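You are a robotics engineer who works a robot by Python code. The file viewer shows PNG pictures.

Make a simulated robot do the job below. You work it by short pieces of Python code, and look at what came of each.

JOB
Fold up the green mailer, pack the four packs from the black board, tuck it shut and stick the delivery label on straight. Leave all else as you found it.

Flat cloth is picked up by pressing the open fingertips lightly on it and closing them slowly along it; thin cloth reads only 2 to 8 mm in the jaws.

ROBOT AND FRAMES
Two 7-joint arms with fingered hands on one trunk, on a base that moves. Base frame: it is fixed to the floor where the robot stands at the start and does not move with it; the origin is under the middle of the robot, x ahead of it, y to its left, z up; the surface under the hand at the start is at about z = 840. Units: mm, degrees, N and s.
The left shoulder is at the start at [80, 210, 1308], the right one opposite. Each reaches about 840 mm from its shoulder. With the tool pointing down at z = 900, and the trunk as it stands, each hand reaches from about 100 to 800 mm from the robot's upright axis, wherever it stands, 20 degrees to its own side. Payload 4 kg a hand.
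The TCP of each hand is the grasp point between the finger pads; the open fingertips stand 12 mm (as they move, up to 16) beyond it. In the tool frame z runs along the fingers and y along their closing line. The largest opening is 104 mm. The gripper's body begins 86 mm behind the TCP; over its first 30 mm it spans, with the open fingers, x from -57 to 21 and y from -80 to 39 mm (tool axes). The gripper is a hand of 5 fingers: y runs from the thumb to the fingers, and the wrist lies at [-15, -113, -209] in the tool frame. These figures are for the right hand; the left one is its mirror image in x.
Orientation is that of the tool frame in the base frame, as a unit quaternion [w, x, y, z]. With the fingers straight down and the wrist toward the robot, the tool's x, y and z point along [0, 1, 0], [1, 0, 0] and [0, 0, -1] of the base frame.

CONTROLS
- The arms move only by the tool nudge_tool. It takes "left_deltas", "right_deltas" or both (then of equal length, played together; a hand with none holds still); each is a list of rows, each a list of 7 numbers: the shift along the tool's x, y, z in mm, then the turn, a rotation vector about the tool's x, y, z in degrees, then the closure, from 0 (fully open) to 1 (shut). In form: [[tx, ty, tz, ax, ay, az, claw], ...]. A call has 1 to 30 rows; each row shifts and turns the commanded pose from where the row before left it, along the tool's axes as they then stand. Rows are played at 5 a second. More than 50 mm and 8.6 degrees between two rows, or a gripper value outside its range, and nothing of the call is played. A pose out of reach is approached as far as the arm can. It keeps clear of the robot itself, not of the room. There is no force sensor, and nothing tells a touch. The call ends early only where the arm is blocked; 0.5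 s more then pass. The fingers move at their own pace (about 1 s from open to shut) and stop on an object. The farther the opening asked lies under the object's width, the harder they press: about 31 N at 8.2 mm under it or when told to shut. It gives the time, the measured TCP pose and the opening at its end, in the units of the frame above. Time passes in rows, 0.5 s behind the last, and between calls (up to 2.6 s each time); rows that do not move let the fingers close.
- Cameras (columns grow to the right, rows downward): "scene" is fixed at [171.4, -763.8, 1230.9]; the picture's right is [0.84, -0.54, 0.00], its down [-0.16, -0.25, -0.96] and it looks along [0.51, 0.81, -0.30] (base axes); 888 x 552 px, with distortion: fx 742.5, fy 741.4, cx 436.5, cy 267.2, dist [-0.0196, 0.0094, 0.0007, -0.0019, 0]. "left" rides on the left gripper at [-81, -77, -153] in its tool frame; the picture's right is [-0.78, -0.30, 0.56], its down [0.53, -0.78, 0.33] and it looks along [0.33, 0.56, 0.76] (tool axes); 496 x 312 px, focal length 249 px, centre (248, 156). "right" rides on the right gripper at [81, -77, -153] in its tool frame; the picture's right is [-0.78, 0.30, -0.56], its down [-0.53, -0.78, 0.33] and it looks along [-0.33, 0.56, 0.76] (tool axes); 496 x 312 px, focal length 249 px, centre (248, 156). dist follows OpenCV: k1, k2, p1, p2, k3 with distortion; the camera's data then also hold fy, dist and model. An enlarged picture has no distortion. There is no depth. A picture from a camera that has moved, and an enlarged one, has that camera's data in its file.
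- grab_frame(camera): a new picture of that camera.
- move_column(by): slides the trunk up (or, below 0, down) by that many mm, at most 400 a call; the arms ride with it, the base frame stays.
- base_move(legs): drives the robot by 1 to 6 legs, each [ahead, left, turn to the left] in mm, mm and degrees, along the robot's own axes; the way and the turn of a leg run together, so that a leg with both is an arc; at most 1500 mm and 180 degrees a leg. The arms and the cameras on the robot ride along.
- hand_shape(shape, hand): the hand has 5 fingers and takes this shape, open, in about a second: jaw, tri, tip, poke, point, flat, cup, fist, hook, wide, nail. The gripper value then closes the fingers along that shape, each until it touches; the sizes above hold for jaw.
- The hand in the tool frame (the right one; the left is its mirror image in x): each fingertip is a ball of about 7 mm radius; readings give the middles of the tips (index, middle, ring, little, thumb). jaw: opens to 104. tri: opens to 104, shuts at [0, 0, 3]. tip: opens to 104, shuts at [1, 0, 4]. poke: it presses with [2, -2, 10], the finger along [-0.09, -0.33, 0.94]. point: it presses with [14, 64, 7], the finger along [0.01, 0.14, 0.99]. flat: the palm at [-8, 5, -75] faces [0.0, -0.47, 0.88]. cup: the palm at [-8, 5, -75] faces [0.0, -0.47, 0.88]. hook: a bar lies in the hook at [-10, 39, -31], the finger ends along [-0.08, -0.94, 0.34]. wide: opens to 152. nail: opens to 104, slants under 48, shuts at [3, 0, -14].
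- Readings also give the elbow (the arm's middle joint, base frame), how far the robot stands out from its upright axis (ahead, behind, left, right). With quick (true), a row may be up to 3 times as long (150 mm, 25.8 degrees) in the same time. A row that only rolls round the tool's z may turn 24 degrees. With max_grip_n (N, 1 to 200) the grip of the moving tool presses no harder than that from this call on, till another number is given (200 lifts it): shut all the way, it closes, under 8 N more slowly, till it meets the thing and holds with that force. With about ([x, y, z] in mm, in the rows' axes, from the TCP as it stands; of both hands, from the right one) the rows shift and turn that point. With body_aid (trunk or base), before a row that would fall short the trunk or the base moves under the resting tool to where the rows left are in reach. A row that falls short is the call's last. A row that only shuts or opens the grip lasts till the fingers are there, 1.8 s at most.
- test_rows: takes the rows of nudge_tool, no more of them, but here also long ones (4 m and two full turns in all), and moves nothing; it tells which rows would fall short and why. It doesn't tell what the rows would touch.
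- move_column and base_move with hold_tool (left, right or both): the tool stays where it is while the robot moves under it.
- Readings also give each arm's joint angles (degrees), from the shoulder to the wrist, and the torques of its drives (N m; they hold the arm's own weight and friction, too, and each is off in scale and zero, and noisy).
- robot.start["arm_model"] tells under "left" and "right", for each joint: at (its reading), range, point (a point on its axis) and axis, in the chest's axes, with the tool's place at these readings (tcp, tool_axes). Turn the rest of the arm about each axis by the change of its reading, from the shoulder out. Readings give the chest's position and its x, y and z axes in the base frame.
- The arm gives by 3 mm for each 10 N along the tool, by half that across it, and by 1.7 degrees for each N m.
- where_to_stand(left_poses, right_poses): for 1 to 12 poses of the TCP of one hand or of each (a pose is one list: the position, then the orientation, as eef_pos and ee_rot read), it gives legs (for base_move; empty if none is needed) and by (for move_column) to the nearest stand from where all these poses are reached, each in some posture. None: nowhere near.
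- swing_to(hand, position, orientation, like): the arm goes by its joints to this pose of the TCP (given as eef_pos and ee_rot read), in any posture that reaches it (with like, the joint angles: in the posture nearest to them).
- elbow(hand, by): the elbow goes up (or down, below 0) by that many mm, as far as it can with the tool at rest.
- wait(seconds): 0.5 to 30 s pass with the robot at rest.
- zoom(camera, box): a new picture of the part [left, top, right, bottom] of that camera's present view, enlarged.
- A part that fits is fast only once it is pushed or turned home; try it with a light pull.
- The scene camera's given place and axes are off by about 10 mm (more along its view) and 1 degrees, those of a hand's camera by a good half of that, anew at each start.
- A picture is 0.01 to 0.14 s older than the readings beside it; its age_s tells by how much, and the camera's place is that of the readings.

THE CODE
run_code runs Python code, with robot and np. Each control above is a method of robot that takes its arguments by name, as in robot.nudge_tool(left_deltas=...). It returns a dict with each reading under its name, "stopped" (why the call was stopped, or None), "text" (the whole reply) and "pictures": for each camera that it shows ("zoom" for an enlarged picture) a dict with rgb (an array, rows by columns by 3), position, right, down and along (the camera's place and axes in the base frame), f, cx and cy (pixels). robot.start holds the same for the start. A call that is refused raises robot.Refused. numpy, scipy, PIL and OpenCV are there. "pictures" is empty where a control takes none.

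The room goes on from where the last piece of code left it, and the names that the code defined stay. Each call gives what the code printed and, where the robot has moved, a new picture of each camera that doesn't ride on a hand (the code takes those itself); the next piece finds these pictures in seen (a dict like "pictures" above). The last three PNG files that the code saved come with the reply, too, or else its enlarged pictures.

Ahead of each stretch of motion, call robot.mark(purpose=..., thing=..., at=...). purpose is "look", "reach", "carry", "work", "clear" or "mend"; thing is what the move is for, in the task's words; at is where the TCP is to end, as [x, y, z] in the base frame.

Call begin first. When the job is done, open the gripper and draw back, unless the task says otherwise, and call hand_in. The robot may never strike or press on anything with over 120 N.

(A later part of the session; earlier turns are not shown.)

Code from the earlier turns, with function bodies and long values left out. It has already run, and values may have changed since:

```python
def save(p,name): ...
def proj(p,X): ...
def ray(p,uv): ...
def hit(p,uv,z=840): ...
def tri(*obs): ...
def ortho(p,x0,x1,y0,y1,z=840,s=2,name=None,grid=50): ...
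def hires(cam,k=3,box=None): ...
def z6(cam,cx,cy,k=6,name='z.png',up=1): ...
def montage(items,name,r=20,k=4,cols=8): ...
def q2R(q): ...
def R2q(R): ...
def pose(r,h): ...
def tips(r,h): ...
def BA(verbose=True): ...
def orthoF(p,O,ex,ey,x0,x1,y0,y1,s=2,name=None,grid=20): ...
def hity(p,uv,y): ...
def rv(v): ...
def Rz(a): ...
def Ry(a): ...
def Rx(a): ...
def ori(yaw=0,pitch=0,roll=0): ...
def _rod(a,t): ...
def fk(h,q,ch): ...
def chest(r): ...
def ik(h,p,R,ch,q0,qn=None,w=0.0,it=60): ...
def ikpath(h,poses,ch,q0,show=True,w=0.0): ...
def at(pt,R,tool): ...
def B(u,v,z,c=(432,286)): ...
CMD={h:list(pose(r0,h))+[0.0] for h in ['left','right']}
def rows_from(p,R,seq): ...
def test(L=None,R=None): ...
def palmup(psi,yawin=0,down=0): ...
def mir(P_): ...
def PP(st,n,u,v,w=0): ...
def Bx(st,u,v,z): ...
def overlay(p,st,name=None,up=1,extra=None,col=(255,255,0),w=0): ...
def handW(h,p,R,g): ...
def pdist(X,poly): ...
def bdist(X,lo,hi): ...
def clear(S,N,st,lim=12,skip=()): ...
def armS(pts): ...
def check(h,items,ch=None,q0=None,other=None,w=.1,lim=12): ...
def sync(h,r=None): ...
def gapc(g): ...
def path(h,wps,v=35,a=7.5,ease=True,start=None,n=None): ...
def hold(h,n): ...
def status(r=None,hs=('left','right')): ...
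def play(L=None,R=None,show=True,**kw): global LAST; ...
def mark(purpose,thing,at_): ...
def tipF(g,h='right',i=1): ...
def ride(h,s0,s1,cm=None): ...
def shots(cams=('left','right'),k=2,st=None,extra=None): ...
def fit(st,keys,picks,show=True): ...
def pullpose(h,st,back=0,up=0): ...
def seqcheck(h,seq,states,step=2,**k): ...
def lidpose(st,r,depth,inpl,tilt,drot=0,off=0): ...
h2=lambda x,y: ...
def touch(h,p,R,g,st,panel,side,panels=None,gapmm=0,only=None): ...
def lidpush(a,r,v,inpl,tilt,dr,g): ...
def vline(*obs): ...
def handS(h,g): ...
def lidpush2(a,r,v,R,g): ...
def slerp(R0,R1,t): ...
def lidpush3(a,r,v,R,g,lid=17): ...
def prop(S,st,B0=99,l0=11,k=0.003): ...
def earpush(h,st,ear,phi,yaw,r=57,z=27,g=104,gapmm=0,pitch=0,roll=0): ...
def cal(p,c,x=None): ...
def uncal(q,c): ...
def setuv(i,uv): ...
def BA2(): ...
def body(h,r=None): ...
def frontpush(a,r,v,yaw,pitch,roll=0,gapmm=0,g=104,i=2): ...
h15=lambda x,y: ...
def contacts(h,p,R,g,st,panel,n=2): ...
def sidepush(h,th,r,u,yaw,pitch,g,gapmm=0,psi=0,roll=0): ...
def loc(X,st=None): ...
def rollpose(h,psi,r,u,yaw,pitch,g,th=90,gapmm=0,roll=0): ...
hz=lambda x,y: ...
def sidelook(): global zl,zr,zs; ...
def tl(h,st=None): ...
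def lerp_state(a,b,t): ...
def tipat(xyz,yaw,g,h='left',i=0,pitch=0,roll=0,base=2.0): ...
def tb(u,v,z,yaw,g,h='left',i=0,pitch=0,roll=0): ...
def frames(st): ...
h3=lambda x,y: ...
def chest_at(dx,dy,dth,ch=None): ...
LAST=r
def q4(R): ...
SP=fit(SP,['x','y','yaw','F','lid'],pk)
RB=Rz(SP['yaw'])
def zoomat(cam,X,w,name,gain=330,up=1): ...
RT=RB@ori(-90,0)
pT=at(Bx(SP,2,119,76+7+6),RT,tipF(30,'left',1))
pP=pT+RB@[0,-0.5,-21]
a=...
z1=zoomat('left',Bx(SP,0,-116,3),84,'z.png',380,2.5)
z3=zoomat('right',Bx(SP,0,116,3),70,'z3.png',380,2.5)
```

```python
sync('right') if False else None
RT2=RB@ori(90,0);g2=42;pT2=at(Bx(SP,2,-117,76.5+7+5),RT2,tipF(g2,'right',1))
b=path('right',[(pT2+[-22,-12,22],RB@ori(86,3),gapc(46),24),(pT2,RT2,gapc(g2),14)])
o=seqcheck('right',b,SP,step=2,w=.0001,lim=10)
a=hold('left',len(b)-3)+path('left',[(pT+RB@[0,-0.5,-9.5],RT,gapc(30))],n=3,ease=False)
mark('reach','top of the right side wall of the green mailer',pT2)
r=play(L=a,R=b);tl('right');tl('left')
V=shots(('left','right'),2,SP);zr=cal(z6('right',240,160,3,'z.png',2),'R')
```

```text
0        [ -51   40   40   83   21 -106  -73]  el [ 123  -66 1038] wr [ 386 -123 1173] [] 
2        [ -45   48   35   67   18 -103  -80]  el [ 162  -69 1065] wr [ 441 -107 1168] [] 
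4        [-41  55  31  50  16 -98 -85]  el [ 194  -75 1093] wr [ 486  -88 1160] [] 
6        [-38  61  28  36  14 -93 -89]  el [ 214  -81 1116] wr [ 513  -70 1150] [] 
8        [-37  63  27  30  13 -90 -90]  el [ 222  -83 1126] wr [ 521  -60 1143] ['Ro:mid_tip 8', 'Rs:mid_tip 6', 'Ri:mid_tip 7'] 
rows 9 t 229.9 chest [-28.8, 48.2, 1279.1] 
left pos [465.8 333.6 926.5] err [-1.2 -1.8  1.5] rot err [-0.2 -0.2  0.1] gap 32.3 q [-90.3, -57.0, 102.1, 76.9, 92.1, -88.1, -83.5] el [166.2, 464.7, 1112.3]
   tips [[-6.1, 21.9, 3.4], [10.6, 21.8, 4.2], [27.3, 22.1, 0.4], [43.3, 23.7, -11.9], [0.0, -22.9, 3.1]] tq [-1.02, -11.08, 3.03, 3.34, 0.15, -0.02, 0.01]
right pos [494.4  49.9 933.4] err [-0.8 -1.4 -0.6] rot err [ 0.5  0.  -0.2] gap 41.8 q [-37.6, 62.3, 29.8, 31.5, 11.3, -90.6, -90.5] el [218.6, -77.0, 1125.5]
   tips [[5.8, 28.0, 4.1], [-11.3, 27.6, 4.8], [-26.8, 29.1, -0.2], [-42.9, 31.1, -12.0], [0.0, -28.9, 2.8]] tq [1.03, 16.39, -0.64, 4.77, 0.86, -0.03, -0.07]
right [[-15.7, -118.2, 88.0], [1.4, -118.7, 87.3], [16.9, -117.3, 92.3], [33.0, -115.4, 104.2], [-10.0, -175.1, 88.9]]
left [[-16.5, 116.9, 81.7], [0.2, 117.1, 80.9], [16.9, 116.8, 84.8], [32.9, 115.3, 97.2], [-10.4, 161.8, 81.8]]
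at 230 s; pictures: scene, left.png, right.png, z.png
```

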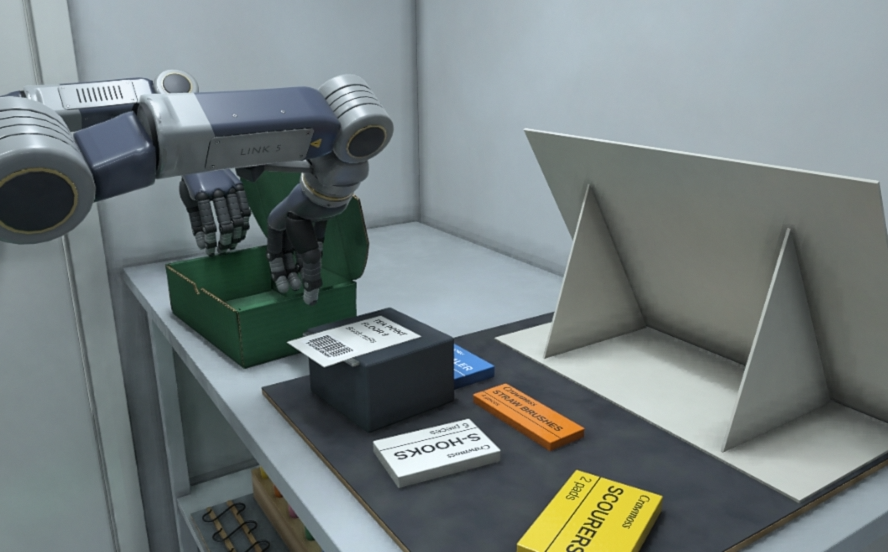

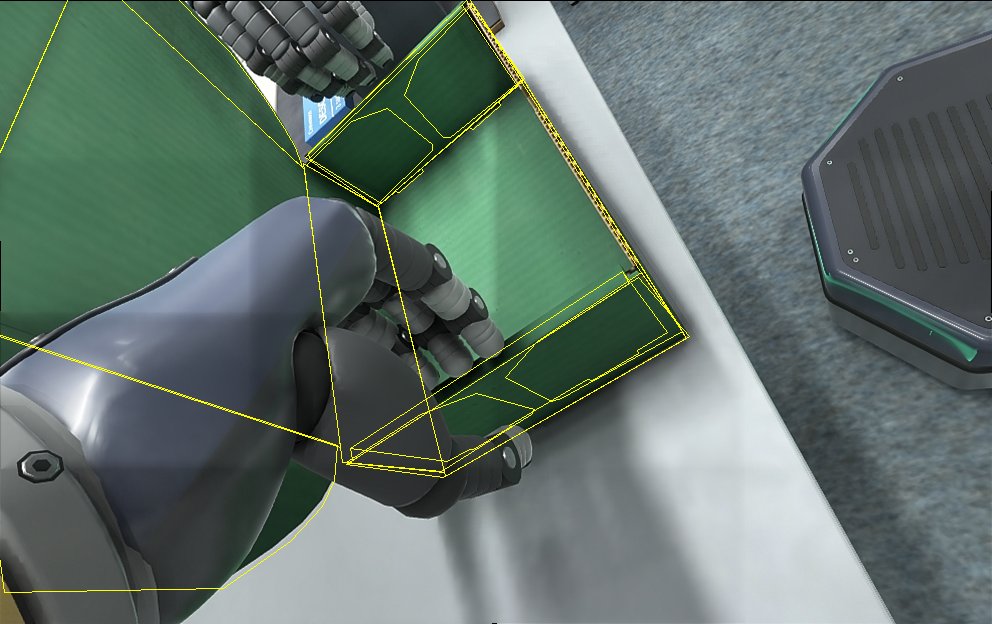

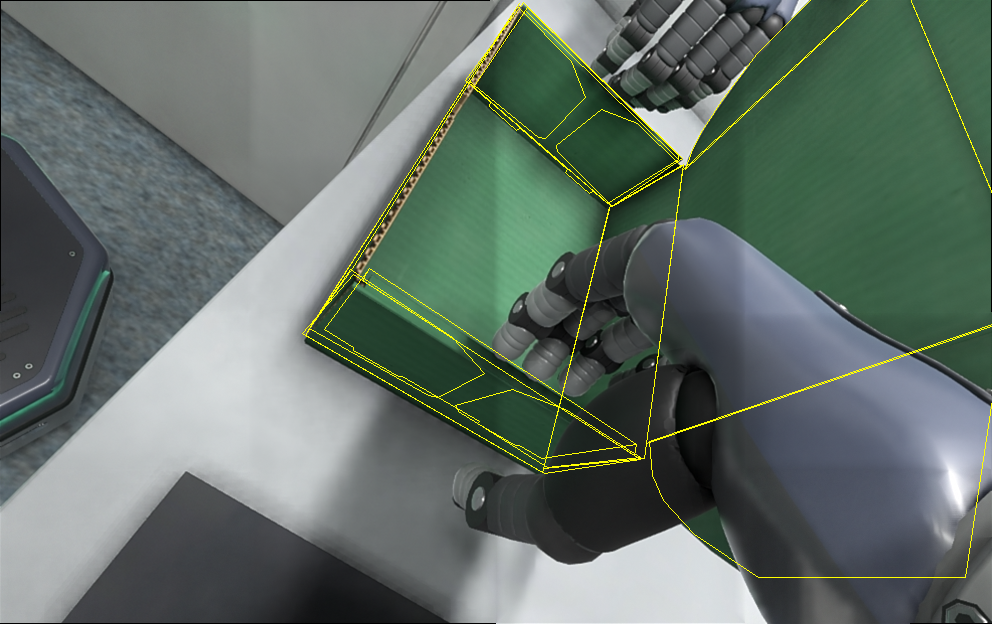

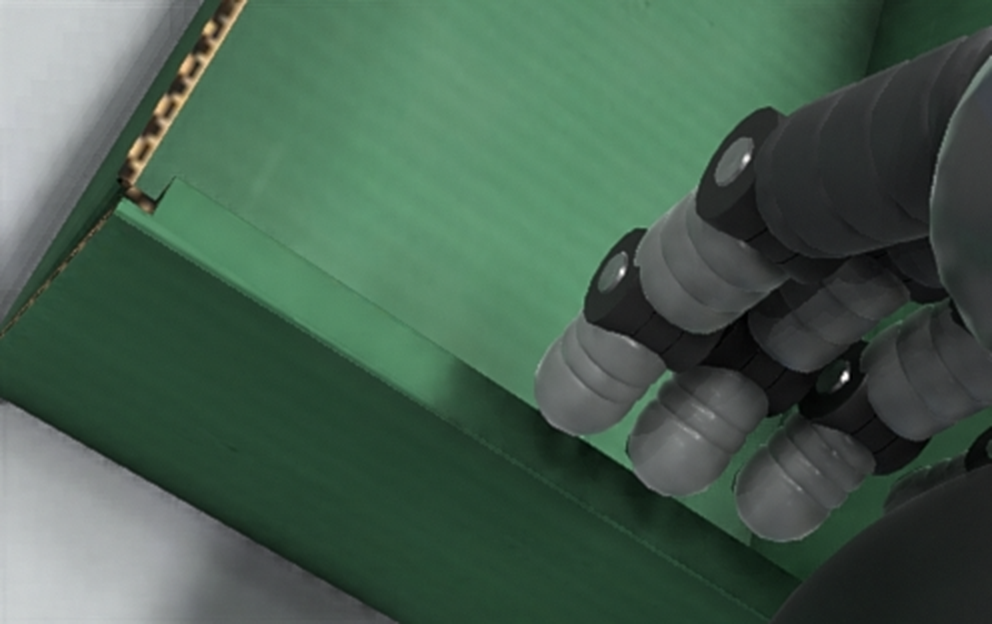

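```python
e=[loc(hit(zr,h2(*uv),841.5+76.3)) for uv in [(175,177),(540,412),(803,580)]];print(np.round(e,1))
e=[loc(hit(zr,h2(*uv),841.5+74.8)) for uv in [(112,210),(440,425)]];print(np.round(e,1))
```

```text
[[ -74.9 -120.2   76.3]
 [ -14.8 -119.6   76.3]
 [  37.  -118.9   76.3]]
[[ -79.3 -128.5   74.8]
 [ -27.6 -129.3   74.8]]
at 230 s; pictures: none, as the robot has not moved
```

```python
pP2=pT2+RB@[0,-2.0,-17]
mark('work','top of the right side wall of the green mailer',pP2)
b=path('right',[(pT2+RB@[0,-1.3,-3.5],RT2,gapc(g2),3.5),(pP2,RT2,gapc(g2),3.5)],ease=False)
r=play(R=b);tl('right')
V=shots(('left',),2,SP);z1=zoomat('left',Bx(SP,0,-116,3),84,'z.png',380,2.5);zr=cal(z6('right',240,160,3,'z2.png',2),'R')
```

```text
rows 5 t 231.4 chest [-32.5, 49.4, 1278.5] 
right pos [496.5  50.1 926.5] err [1.1 0.8 9.5] rot err [ 1.3 -0.4 -0.2] gap 41.8 q [-36.8, 62.2, 30.0, 29.7, 12.1, -89.0, -91.8] el [220.4, -84.8, 1125.2]
   tips [[5.8, 28.0, 4.1], [-11.5, 26.2, 3.1], [-26.8, 29.1, -0.2], [-42.9, 31.1, -12.0], [0.0, -28.9, 2.8]] tq [1.42, 7.4, -1.58, 1.69, -1.5, 0.47, -0.19]
right [[-13.5, -118.2, 81.5], [3.8, -120.1, 82.6], [19.0, -117.3, 86.1], [35.0, -115.6, 98.1], [-7.9, -175.1, 81.6]]
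at 231 s; pictures: scene, left.png, z.png, z2.png
```

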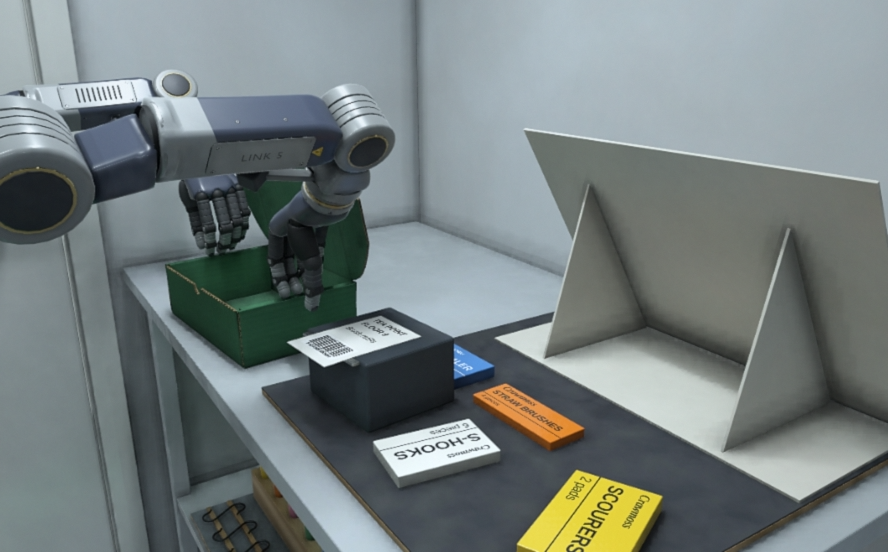

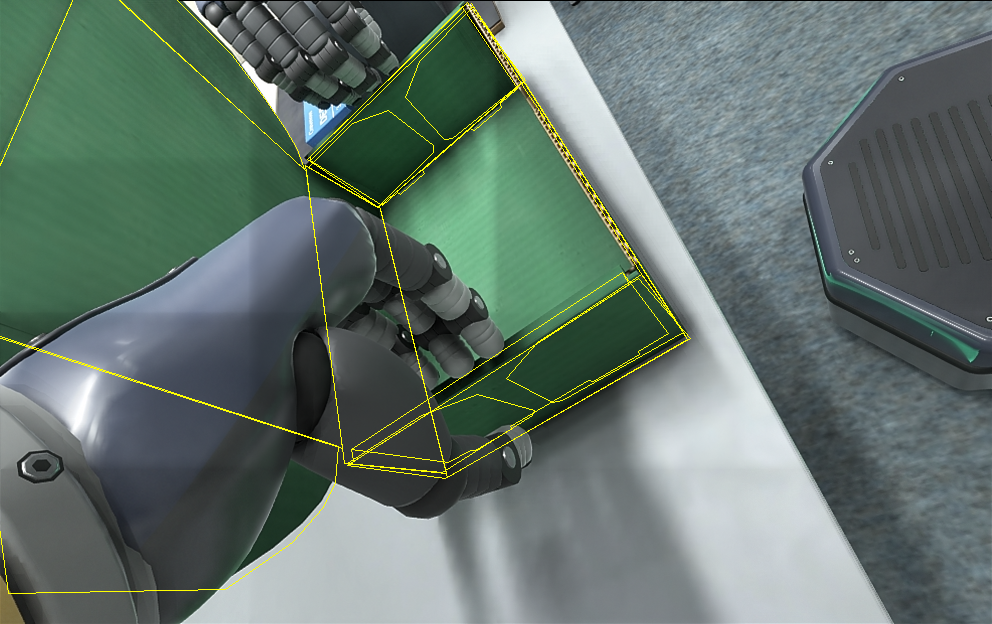

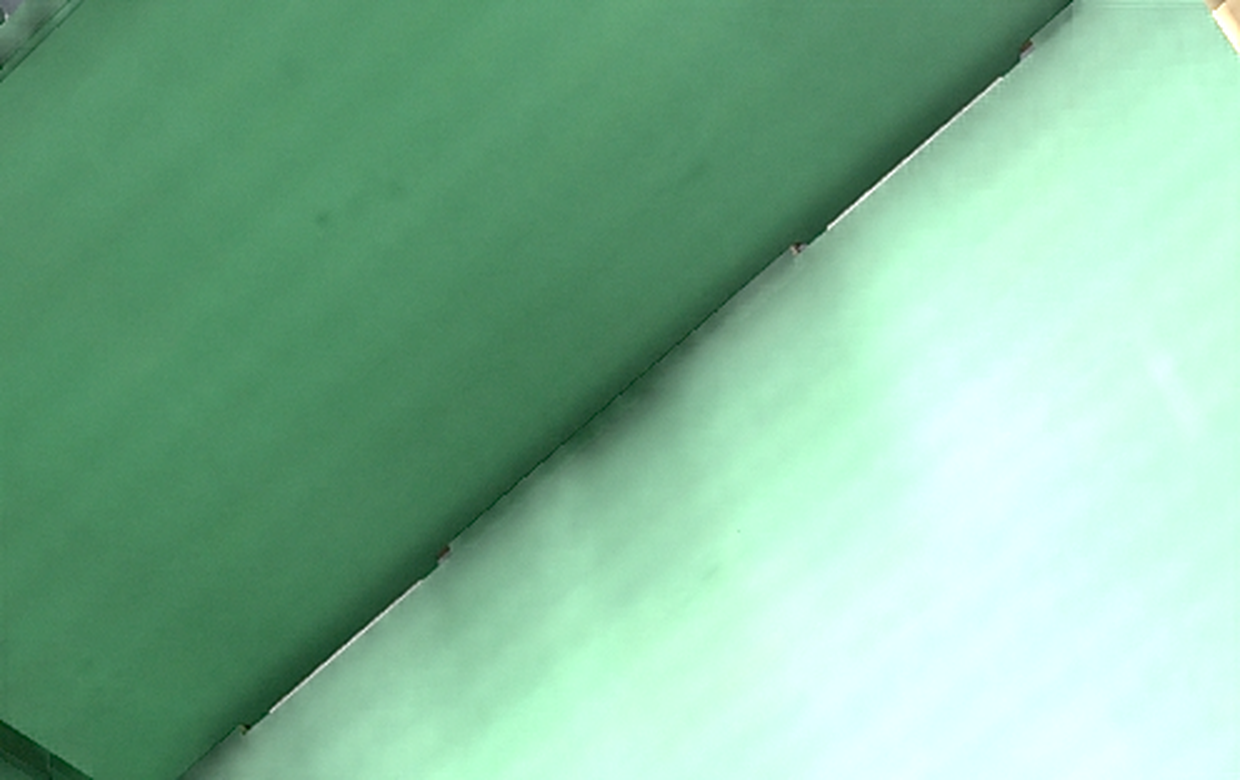

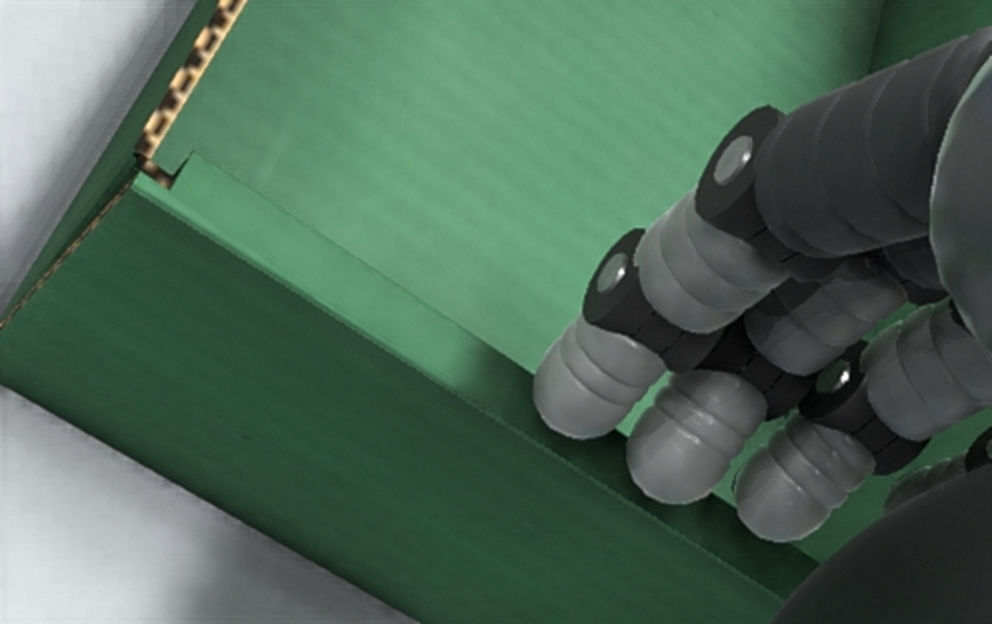

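```python
pP3=pP2+RB@[0,-0.8,-6]
b=path('right',[(pP3,RT2,gapc(g2))],n=3,ease=False)
r=play(R=b);tl('right')
z1=zoomat('left',Bx(SP,0,-116,3),84,'z.png',380,2.5);zr=cal(z6('right',240,160,3,'z2.png',2),'R')
```

```text
rows 3 t 232.5 chest [-34.2, 48.3, 1279.4] 
right pos [496.3  49.1 926.7] err [ 0.8  0.6 15.7] rot err [ 2.  -0.5 -0.1] gap 41.2 q [-36.4, 62.3, 30.1, 29.0, 12.5, -88.5, -92.5] el [221.9, -86.5, 1123.4]
   tips [[5.8, 28.0, 4.1], [-11.5, 26.2, 3.1], [-26.8, 29.1, -0.2], [-42.9, 31.1, -12.0], [0.0, -28.9, 2.8]] tq [1.31, 2.62, -1.75, -1.21, -2.65, 0.74, -0.3]
right [[-13.9, -119.1, 82.0], [3.4, -121.0, 83.1], [18.7, -118.2, 86.7], [34.6, -116.6, 98.7], [-8.1, -176.0, 81.4]]
at 232 s; pictures: scene, z.png, z2.png
```

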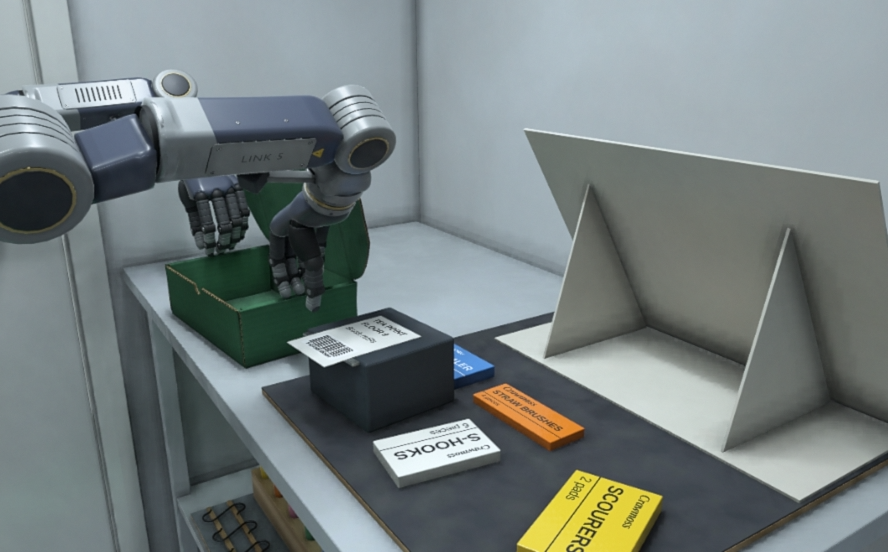

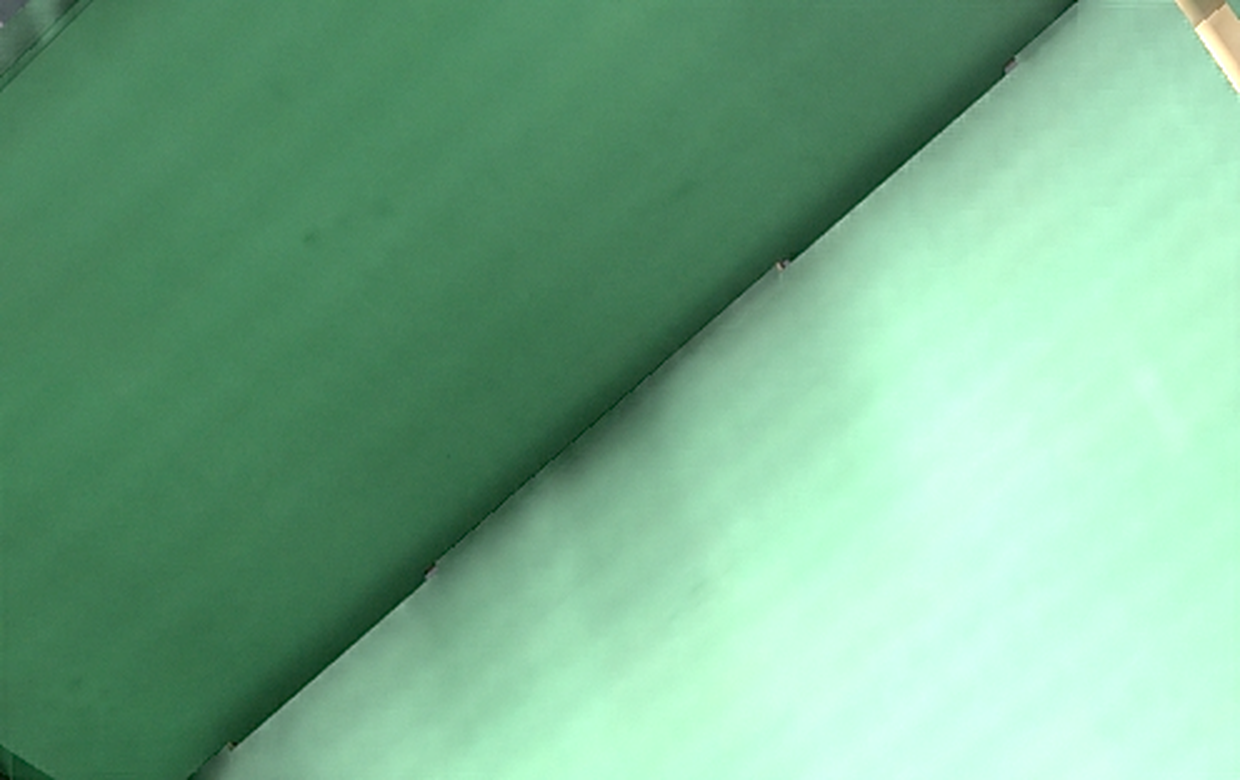

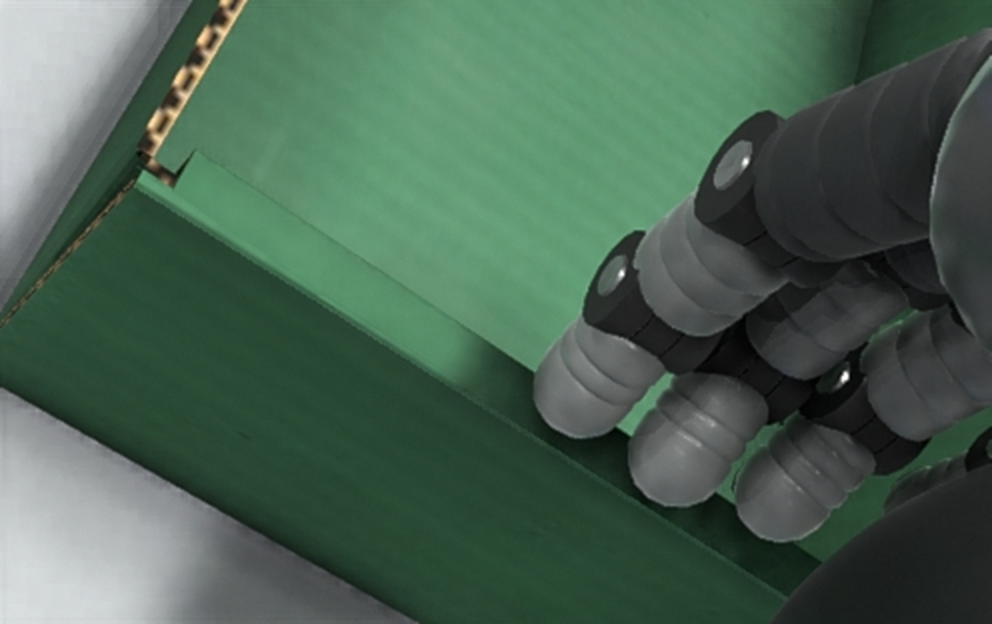

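```python
pP4=pP3+RB@[0,0.3,-5]
b=path('right',[(pP4,RT2,gapc(g2))],n=2,ease=False)
r=play(R=b);tl('right')
z1=zoomat('left',Bx(SP,0,-116,3),84,'z.png',380,2.5);zs=cal(z6('scene',270,295,6,'z2.png',1.5),'S')
```

```text
rows 2 t 233.2 chest [-33.2, 48.7, 1279.1] 
right pos [497.7  50.  925. ] err [ 2.2  1.2 19. ] rot err [ 2.5 -0.9 -0.2] gap 42.7 q [-36.3, 62.2, 30.3, 28.7, 12.9, -87.8, -92.9] el [221.3, -84.4, 1123.2]
   tips [[6.2, 29.7, 3.7], [-11.5, 26.2, 3.1], [-26.8, 29.1, -0.2], [-42.9, 31.1, -12.0], [0.0, -28.9, 2.8]] tq [1.23, -1.5, -2.18, -3.19, -3.67, 0.77, -0.31]
right [[-12.7, -116.7, 80.9], [5.0, -120.2, 81.7], [20.2, -117.5, 85.4], [36.1, -116.1, 97.6], [-6.7, -175.3, 79.5]]
at 233 s; pictures: scene, z.png, z2.png
```

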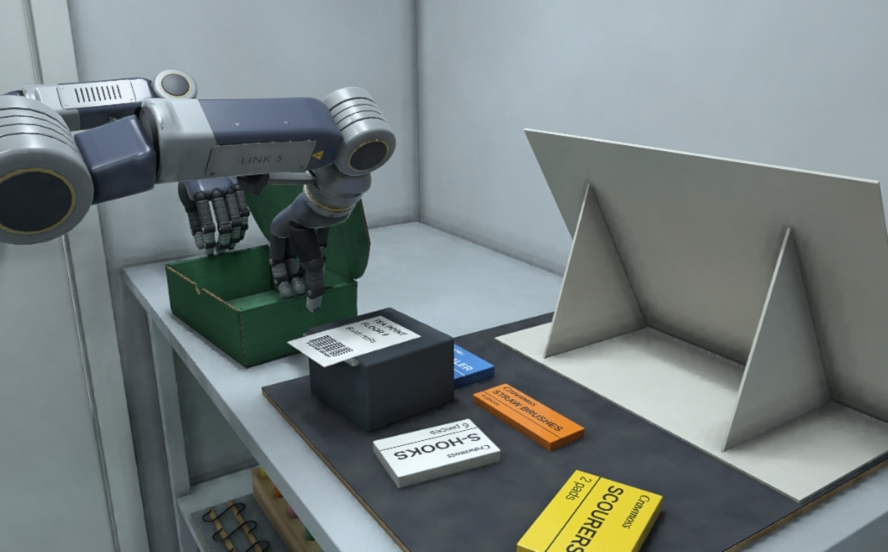

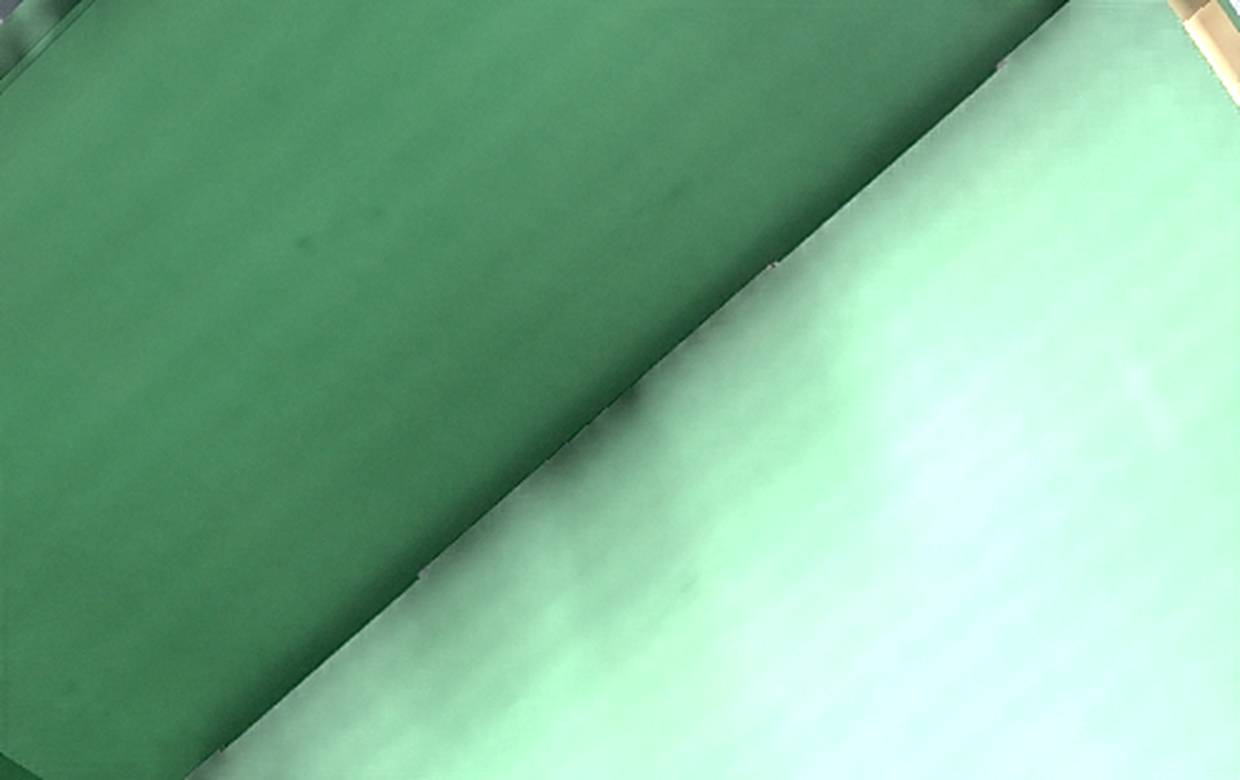

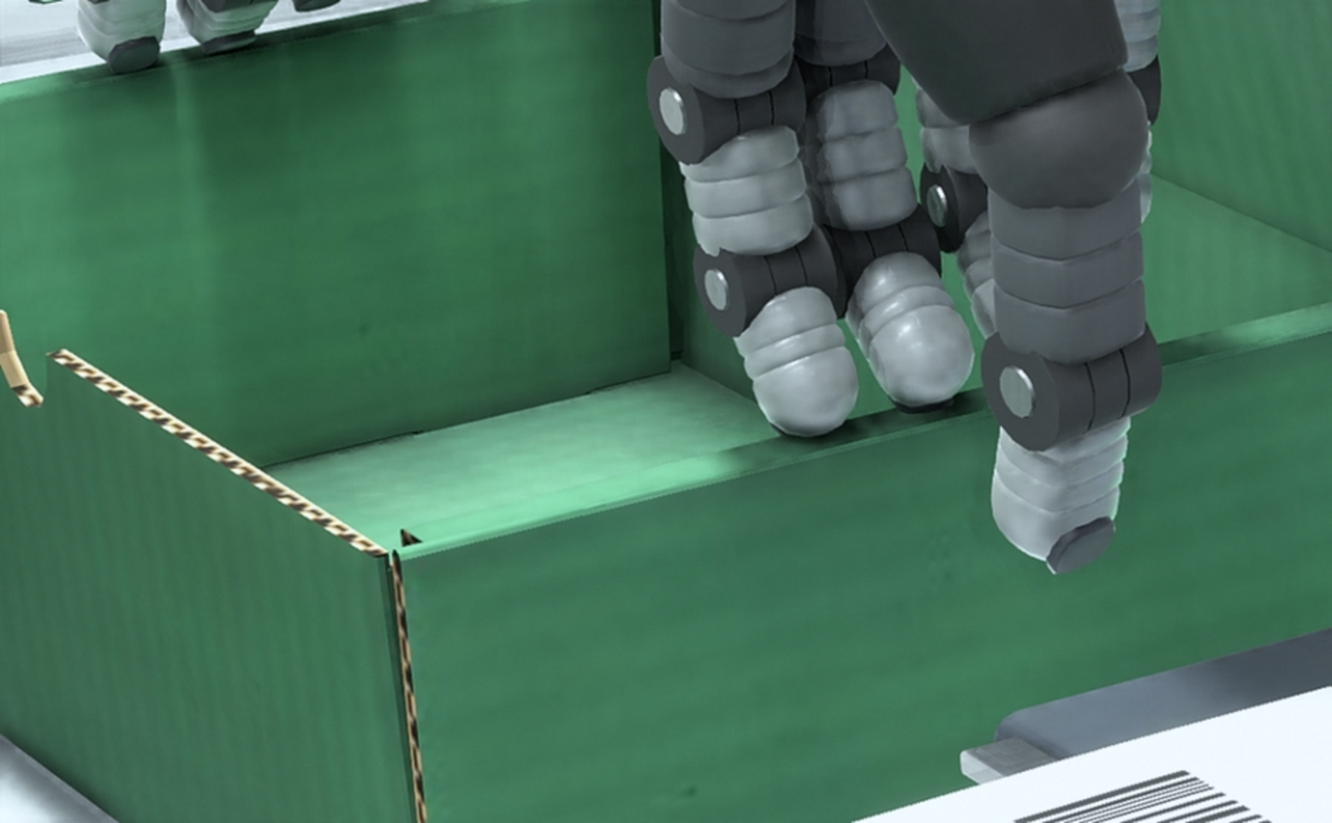

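```python
RW=ori(69,4)
b=path('right',[(pT2+[0,0,-2],RT2,gapc(g2),9),(pT2+[-12,-10,26],RB@ori(86,2),gapc(46),22),(np.array([415,-80,972.]),ori(80,5),gapc(64),40),(np.array([340,-268,968.]),RW,gapc(88),42)])
a=hold('left',3)+path('left',[(pT+[-8,0,24],RT,gapc(30))],n=5)
o=seqcheck('right',b,SP,step=2,w=.0001,lim=16)
t=robot.test_rows(right_deltas=rows_from(CMD['right'][0],CMD['right'][1],b));print(t['text'][:60])
if 'every row' in t['text']:
    mark('clear','green mailer',b[-1][0])
    r=play(L=a,R=b)
    V=shots(('left','right'),2,SP);z1=zoomat('left',Bx(SP,0,-116,3),84,'z.png',380,2.5)
```

```text
0        [-35  64  29  22  12 -84 -93]  el [ 223  -88 1131] wr [ 522  -62 1116] ['FR:idx_tip -7', 'BR:ring_tip -6', 'Ro:mid_tip -4', 'Rs:ring -6', 'Ri:idx -8', 'WR:palm 15'] 
2        [-36  64  28  25  12 -87 -92]  el [ 222  -86 1132] wr [ 522  -60 1130] ['FR:idx_tip 6', 'BR:ring_tip 7', 'Ro:mid_tip -2', 'Rs:mid_tip -7', 'Ri:mid_tip -6', 'WR:palm 12'] 
4        [-38  61  29  37  13 -94 -87]  el [ 212  -79 1120] wr [ 509  -72 1160] [] 
6        [ -39   51   33   59   16 -103  -83]  el [ 181  -83 1080] wr [ 465 -126 1169] [] 
8        [ -36   43   37   76   19 -112  -83]  el [ 155 -105 1048] wr [ 409 -209 1170] [] 
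10       [ -11   33   12   84   39 -113  -75]  el [ 123 -189 1017] wr [ 365 -280 1170] [] 
12       [  15   31   -9   87   51 -113  -74]  el [  90 -253 1012] wr [ 327 -352 1170] [] 
14       [  28   32  -17   86   55 -113  -75]  el [  74 -282 1016] wr [ 308 -393 1169] [] 
every row is in reach
right fingertips at the last pose, as 
rows 15 t 236.6 chest [-29.9, 48.3, 1278.9] 
left pos [457.5 334.1 958.6] err [-1.5 -1.8  0.1] rot err [0.1 0.  0.2] gap 31.2 q [-89.4, -57.8, 106.0, 80.8, 92.1, -92.7, -79.9] el [163.0, 468.9, 1113.9]
   tips [[-6.1, 21.9, 3.4], [12.0, 22.3, 3.7], [27.3, 22.1, 0.4], [43.3, 23.7, -11.9], [0.0, -22.9, 3.1]] tq [-0.95, -11.63, 4.16, 3.88, 0.75, 0.12, 0.08]
right pos [ 339.1 -269.8  968.2] err [-0.9 -1.8  0.2] rot err [0.3 0.1 0. ] gap 89.8 q [24.6, 31.3, -11.9, 87.1, 53.4, -115.5, -76.2] el [81.1, -272.1, 1013.5]
   tips [[5.4, 52.5, 5.4], [-11.1, 49.7, 4.0], [-28.4, 51.7, 0.2], [-43.4, 52.0, -16.4], [-0.1, -52.0, 3.0]] tq [0.32, 10.08, 0.98, 4.2, 0.75, 0.02, -0.01]
at 237 s; pictures: scene, left.png, right.png, z.png
```

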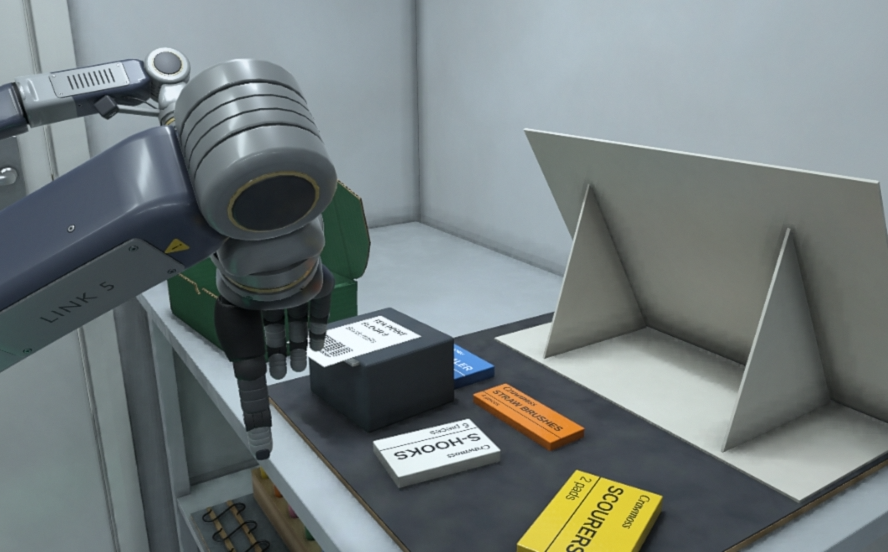

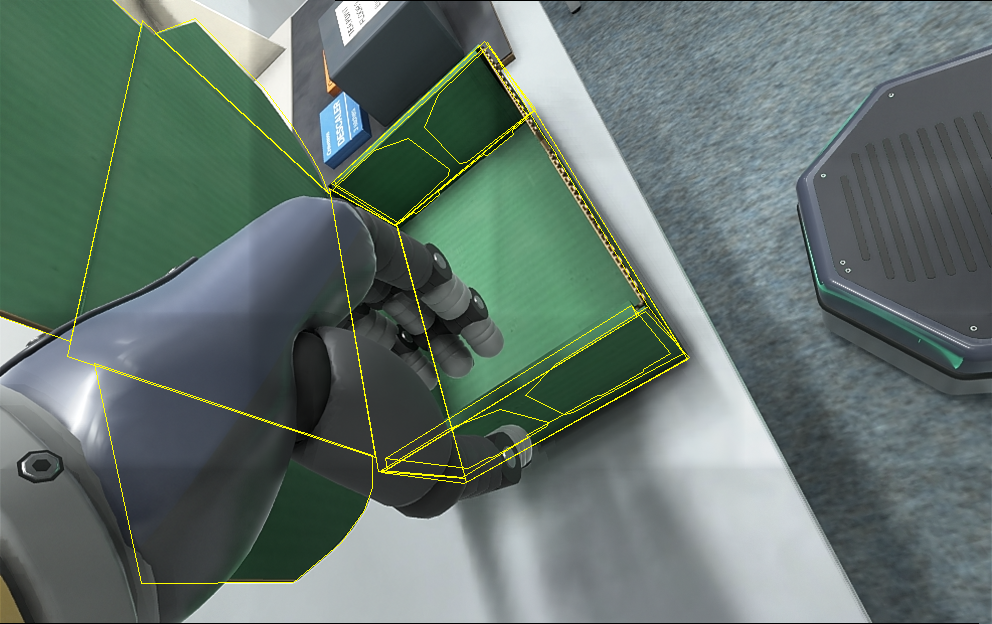

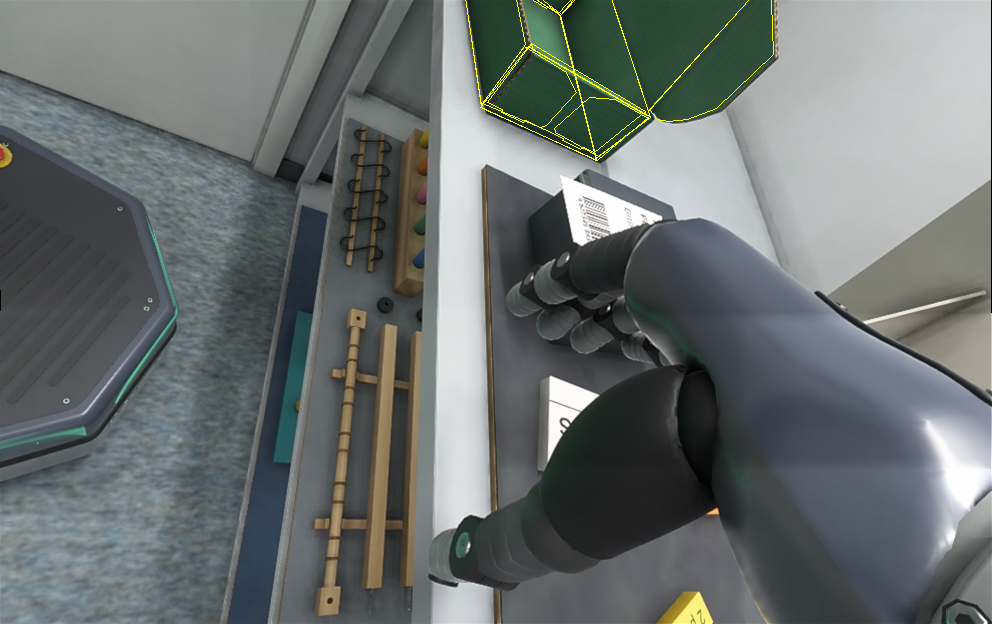

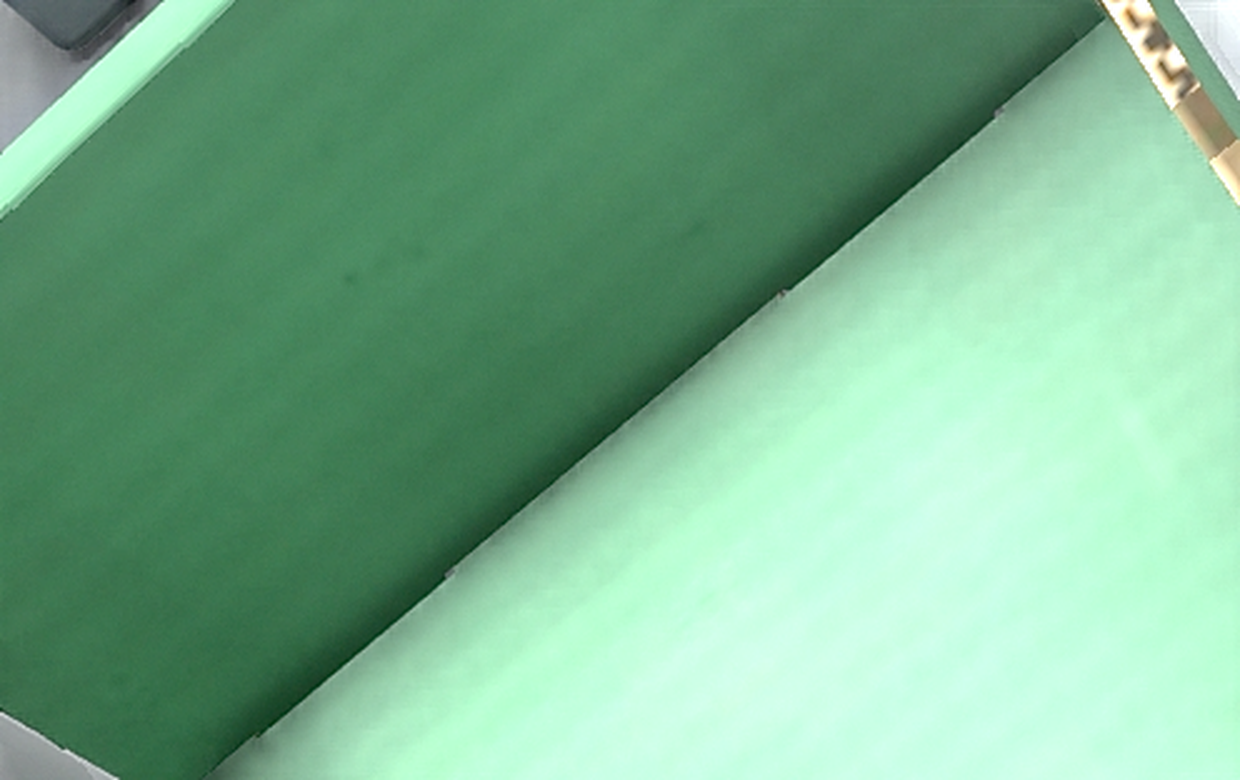

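```python
c=chest(LAST);q0=np.array(LAST['left_joint angles'])
B0=np.array([*LAST['robot x, y, heading'][:2],0]);B1=np.array([60,0,0.]);Qb=Rz(13)
def pre_base(P): return B0+Qb.T@(np.array(P,float)-B1)
for Pf,yw,pt in [((340,370,985),-25,15),((320,380,960),-20,15)]:
    P=pre_base(Pf);R=Qb.T@ori(yw,pt)
    q1,e,ea,pts=ik('left',P,R,c,np.array([10,5,10,110,20,-85,-35.]));print(P.round(0),q1.round(0),e,pts[3].round(0))
    for t in np.linspace(0,1,9):
        q=q0+(q1-q0)*t;pp,RR,pts,_=fk('left',q,c);S,N=handW('left',pp,RR,30);A,AN=armS(pts)
        print('  ',round(t,2),pp.round(0),RR[:,2].round(2),'el',pts[3].round(0),clear(np.r_[S,A],N+AN,SP,20))
```

```text
[326. 346. 985.] [ 105.    6.  -25.  116.   62. -113.  -69.] 21.82474933671826 [100. 239. 979.]
   0.0 [455. 335. 960.] [ 0. -0. -1.] el [ 163.  470. 1114.] ['handle:fore 19']
   0.12 [325. 361. 881.] [-0.24 -0.07 -0.97] el [  59.  449. 1085.] ['handle:fore 17', 'frame:fore 49']
   0.25 [229. 314. 841.] [-0.37 -0.25 -0.9 ] el [ -15.  389. 1059.] ['handle:fore 22']
   0.38 [198. 237. 835.] [-0.36 -0.43 -0.83] el [ -47.  310. 1036.] []
   0.5 [226. 178. 855.] [-0.25 -0.56 -0.79] el [ -37.  236. 1016.] []
   0.62 [285. 164. 888.] [-0.09 -0.6  -0.79] el [  4. 189. 999.] []
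   0.75 [338. 198. 925.] [ 0.08 -0.54 -0.84] el [ 54. 178. 987.] ['F:lit_tip 20']
   0.88 [363. 265. 957.] [ 0.2  -0.37 -0.91] el [ 91. 199. 980.] []
   1.0 [347. 344. 979.] [ 0.22 -0.14 -0.97] el [100. 239. 979.] []
[309. 360. 960.] [ 105.    0.  -17.  115.   57. -113.  -77.] 18.156522720507855 [101. 207. 979.]
   0.0 [455. 335. 960.] [ 0. -0. -1.] el [ 163.  470. 1114.] ['handle:fore 19']
   0.12 [328. 372. 884.] [-0.22 -0.05 -0.97] el [  59.  451. 1088.] ['handle:fore 12', 'frame:fore 43']
   0.25 [228. 336. 842.] [-0.35 -0.2  -0.92] el [ -18.  393. 1064.] ['handle:fore 9']
   0.38 [188. 266. 829.] [-0.35 -0.38 -0.86] el [ -54.  314. 1042.] []
   0.5 [206. 207. 839.] [-0.24 -0.51 -0.83] el [ -49.  238. 1023.] []
   0.62 [257. 188. 864.] [-0.08 -0.55 -0.83] el [ -12.  184. 1006.] []
   0.75 [310. 216. 895.] [ 0.09 -0.49 -0.87] el [ 38. 163. 993.] []
   0.88 [338. 280. 926.] [ 0.21 -0.34 -0.92] el [ 82. 175. 984.] []
   1.0 [325. 359. 952.] [ 0.23 -0.12 -0.97] el [101. 207. 979.] ['handle:fore 44']
at 237 s; pictures: none, as the robot has not moved
```

```python
B1=np.array([55,-20,0.]);dth=15
for t in (0,.25,.5,.75,1):
    Q=Rz(dth*t);Bt=B0+(B1-B0)*t;out=[]
    for h in ('left','right'):
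        S,N=body(h);S=S.copy();S[:,:3]=(S[:,:3]-B0)@Q.T+Bt;out.append(clear(S,N,SP,25))
    print(t,out)
c1=(np.r_[B1[:2],c[0][2]],Rz(dth)@c[1])
q=np.array(LAST['right_joint angles'])
for n,P,yw in [('white',(506,-239,860),82),('lift',(500,-235,950),84),('mid',(480,0,955),90),('boxR',(490,142,945),95),('inR',(495,142,856),95),('yellow',(550,-397,860),115),('ylift',(545,-380,930),110),('inL',(486,240,856),95),('upL',(470,240,945),95),('blue',(620,-90,860),92),('bluelift',(620,-80,950),92),('orange',(620,-229,860),0)]:
    q,e,ea,pts=ik('right',np.array(P,float),ori(yw),c1,q);print(n,q.round(0),round(e,1),pts[3].round(0))
print(Rz(18)@(B1-B0))
```

```text
0 [['lid:lit 21', 'WL:palm 19', 'handle:fore 19'], []]
0.25 [['lid:lit 25', 'WL:palm 15', 'handle:fore 24'], []]
0.5 [['WL:lit 14', 'handle:fore 31'], []]
0.75 [['WL:lit 15', 'handle:fore 35', 'frame:fore 59'], []]
1 [['WL:lit 18', 'wall:fore 61', 'handle:fore 37', 'frame:fore 53'], []]
white [  25.   26.  -15.   75.   44. -100.  -88.] 0.0 [ 219. -291. 1000.]
lift [  24.   31.  -14.   85.   49. -113.  -78.] 0.0 [ 245. -302. 1013.]
mid [ -4.  32. -24.  87.  46. -96. -53.] 0.0 [ 266. -240. 1015.]
boxR [-22.  46. -28.  63.  48. -81. -49.] 0.0 [ 317. -175. 1058.]
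inR [-24.  42. -28.  51.  49. -69. -59.] 0.0 [ 302. -176. 1045.]
yellow [  28.   64.  -26.   12.   47. -104. -141.] 0.0 [ 342. -375. 1131.]
ylift [  36.   60.  -37.   38.   62. -113. -121.] 0.0 [ 309. -402. 1114.]
inL [-36.  57. -39.  28.  63. -55. -56.] 0.0 [ 332. -110. 1103.]
upL [-31.  58. -42.  47.  59. -67. -41.] 0.0 [ 346. -129. 1109.]
blue [  5.  53. -38.  36.  67. -78. -85.] 0.0 [ 349. -279. 1087.]
bluelift [  7.  57. -38.  48.  67. -87. -74.] 0.0 [ 360. -289. 1103.]
orange [ 24.  25. -36.  79.   9. -63.  10.] 0.0 [ 218. -295. 1001.]
[101.8172567  -38.94273024   0.        ]
at 237 s; pictures: none, as the robot has not moved
```

```python
mark('reach','white pack',[494,-232,968])
r=robot.base_move(legs=[[102,-39,15]]);LAST=r;print(r['stopped'],r['text'][:120],r['robot x, y, heading'])
for h in ('left','right'):
    p_,R_=pose(r,h)[:2];CMD[h][0]=np.array(p_);CMD[h][1]=R_
status(r,['left','right'])
V=shots(('left','right','scene'),2,SP)
```

```text
None clock: 238.4
left_eef_pos: [459.2, 396.0, 958.9]
left_ee_rot: [0.0, 0.983, 0.182, 0.002]
left_finger_gap: 31.2
left_shap [58.9, -8.1, -2.6]
left pos [459.2 396.  958.9] err [0. 0. 0.] rot err [0. 0. 0.] gap 31.2 q [-89.2, -57.8, 106.0, 80.9, 92.0, -92.6, -79.9] el [141.0, 449.4, 1112.3]
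   tips [[-6.1, 21.9, 3.4], [12.0, 22.3, 3.7], [27.3, 22.1, 0.4], [43.3, 23.7, -11.9], [0.0, -22.9, 3.1]] tq [-0.33, -11.55, 4.16, 4.27, 0.78, 0.04, 0.04]
right pos [ 501.4 -218.9  968.3] err [0. 0. 0.] rot err [0. 0. 0.] gap 89.8 q [24.5, 31.2, -11.9, 87.2, 53.2, -115.5, -76.2] el [252.5, -289.2, 1008.1]
   tips [[5.4, 52.5, 5.4], [-11.4, 51.2, 4.0], [-28.4, 51.7, 0.2], [-43.4, 52.0, -16.4], [-0.1, -52.0, 3.0]] tq [1.23, 9.34, 0.89, 4.75, 0.87, 0.06, -0.02]
at 238 s; pictures: scene, left.png, right.png, scene.png
```

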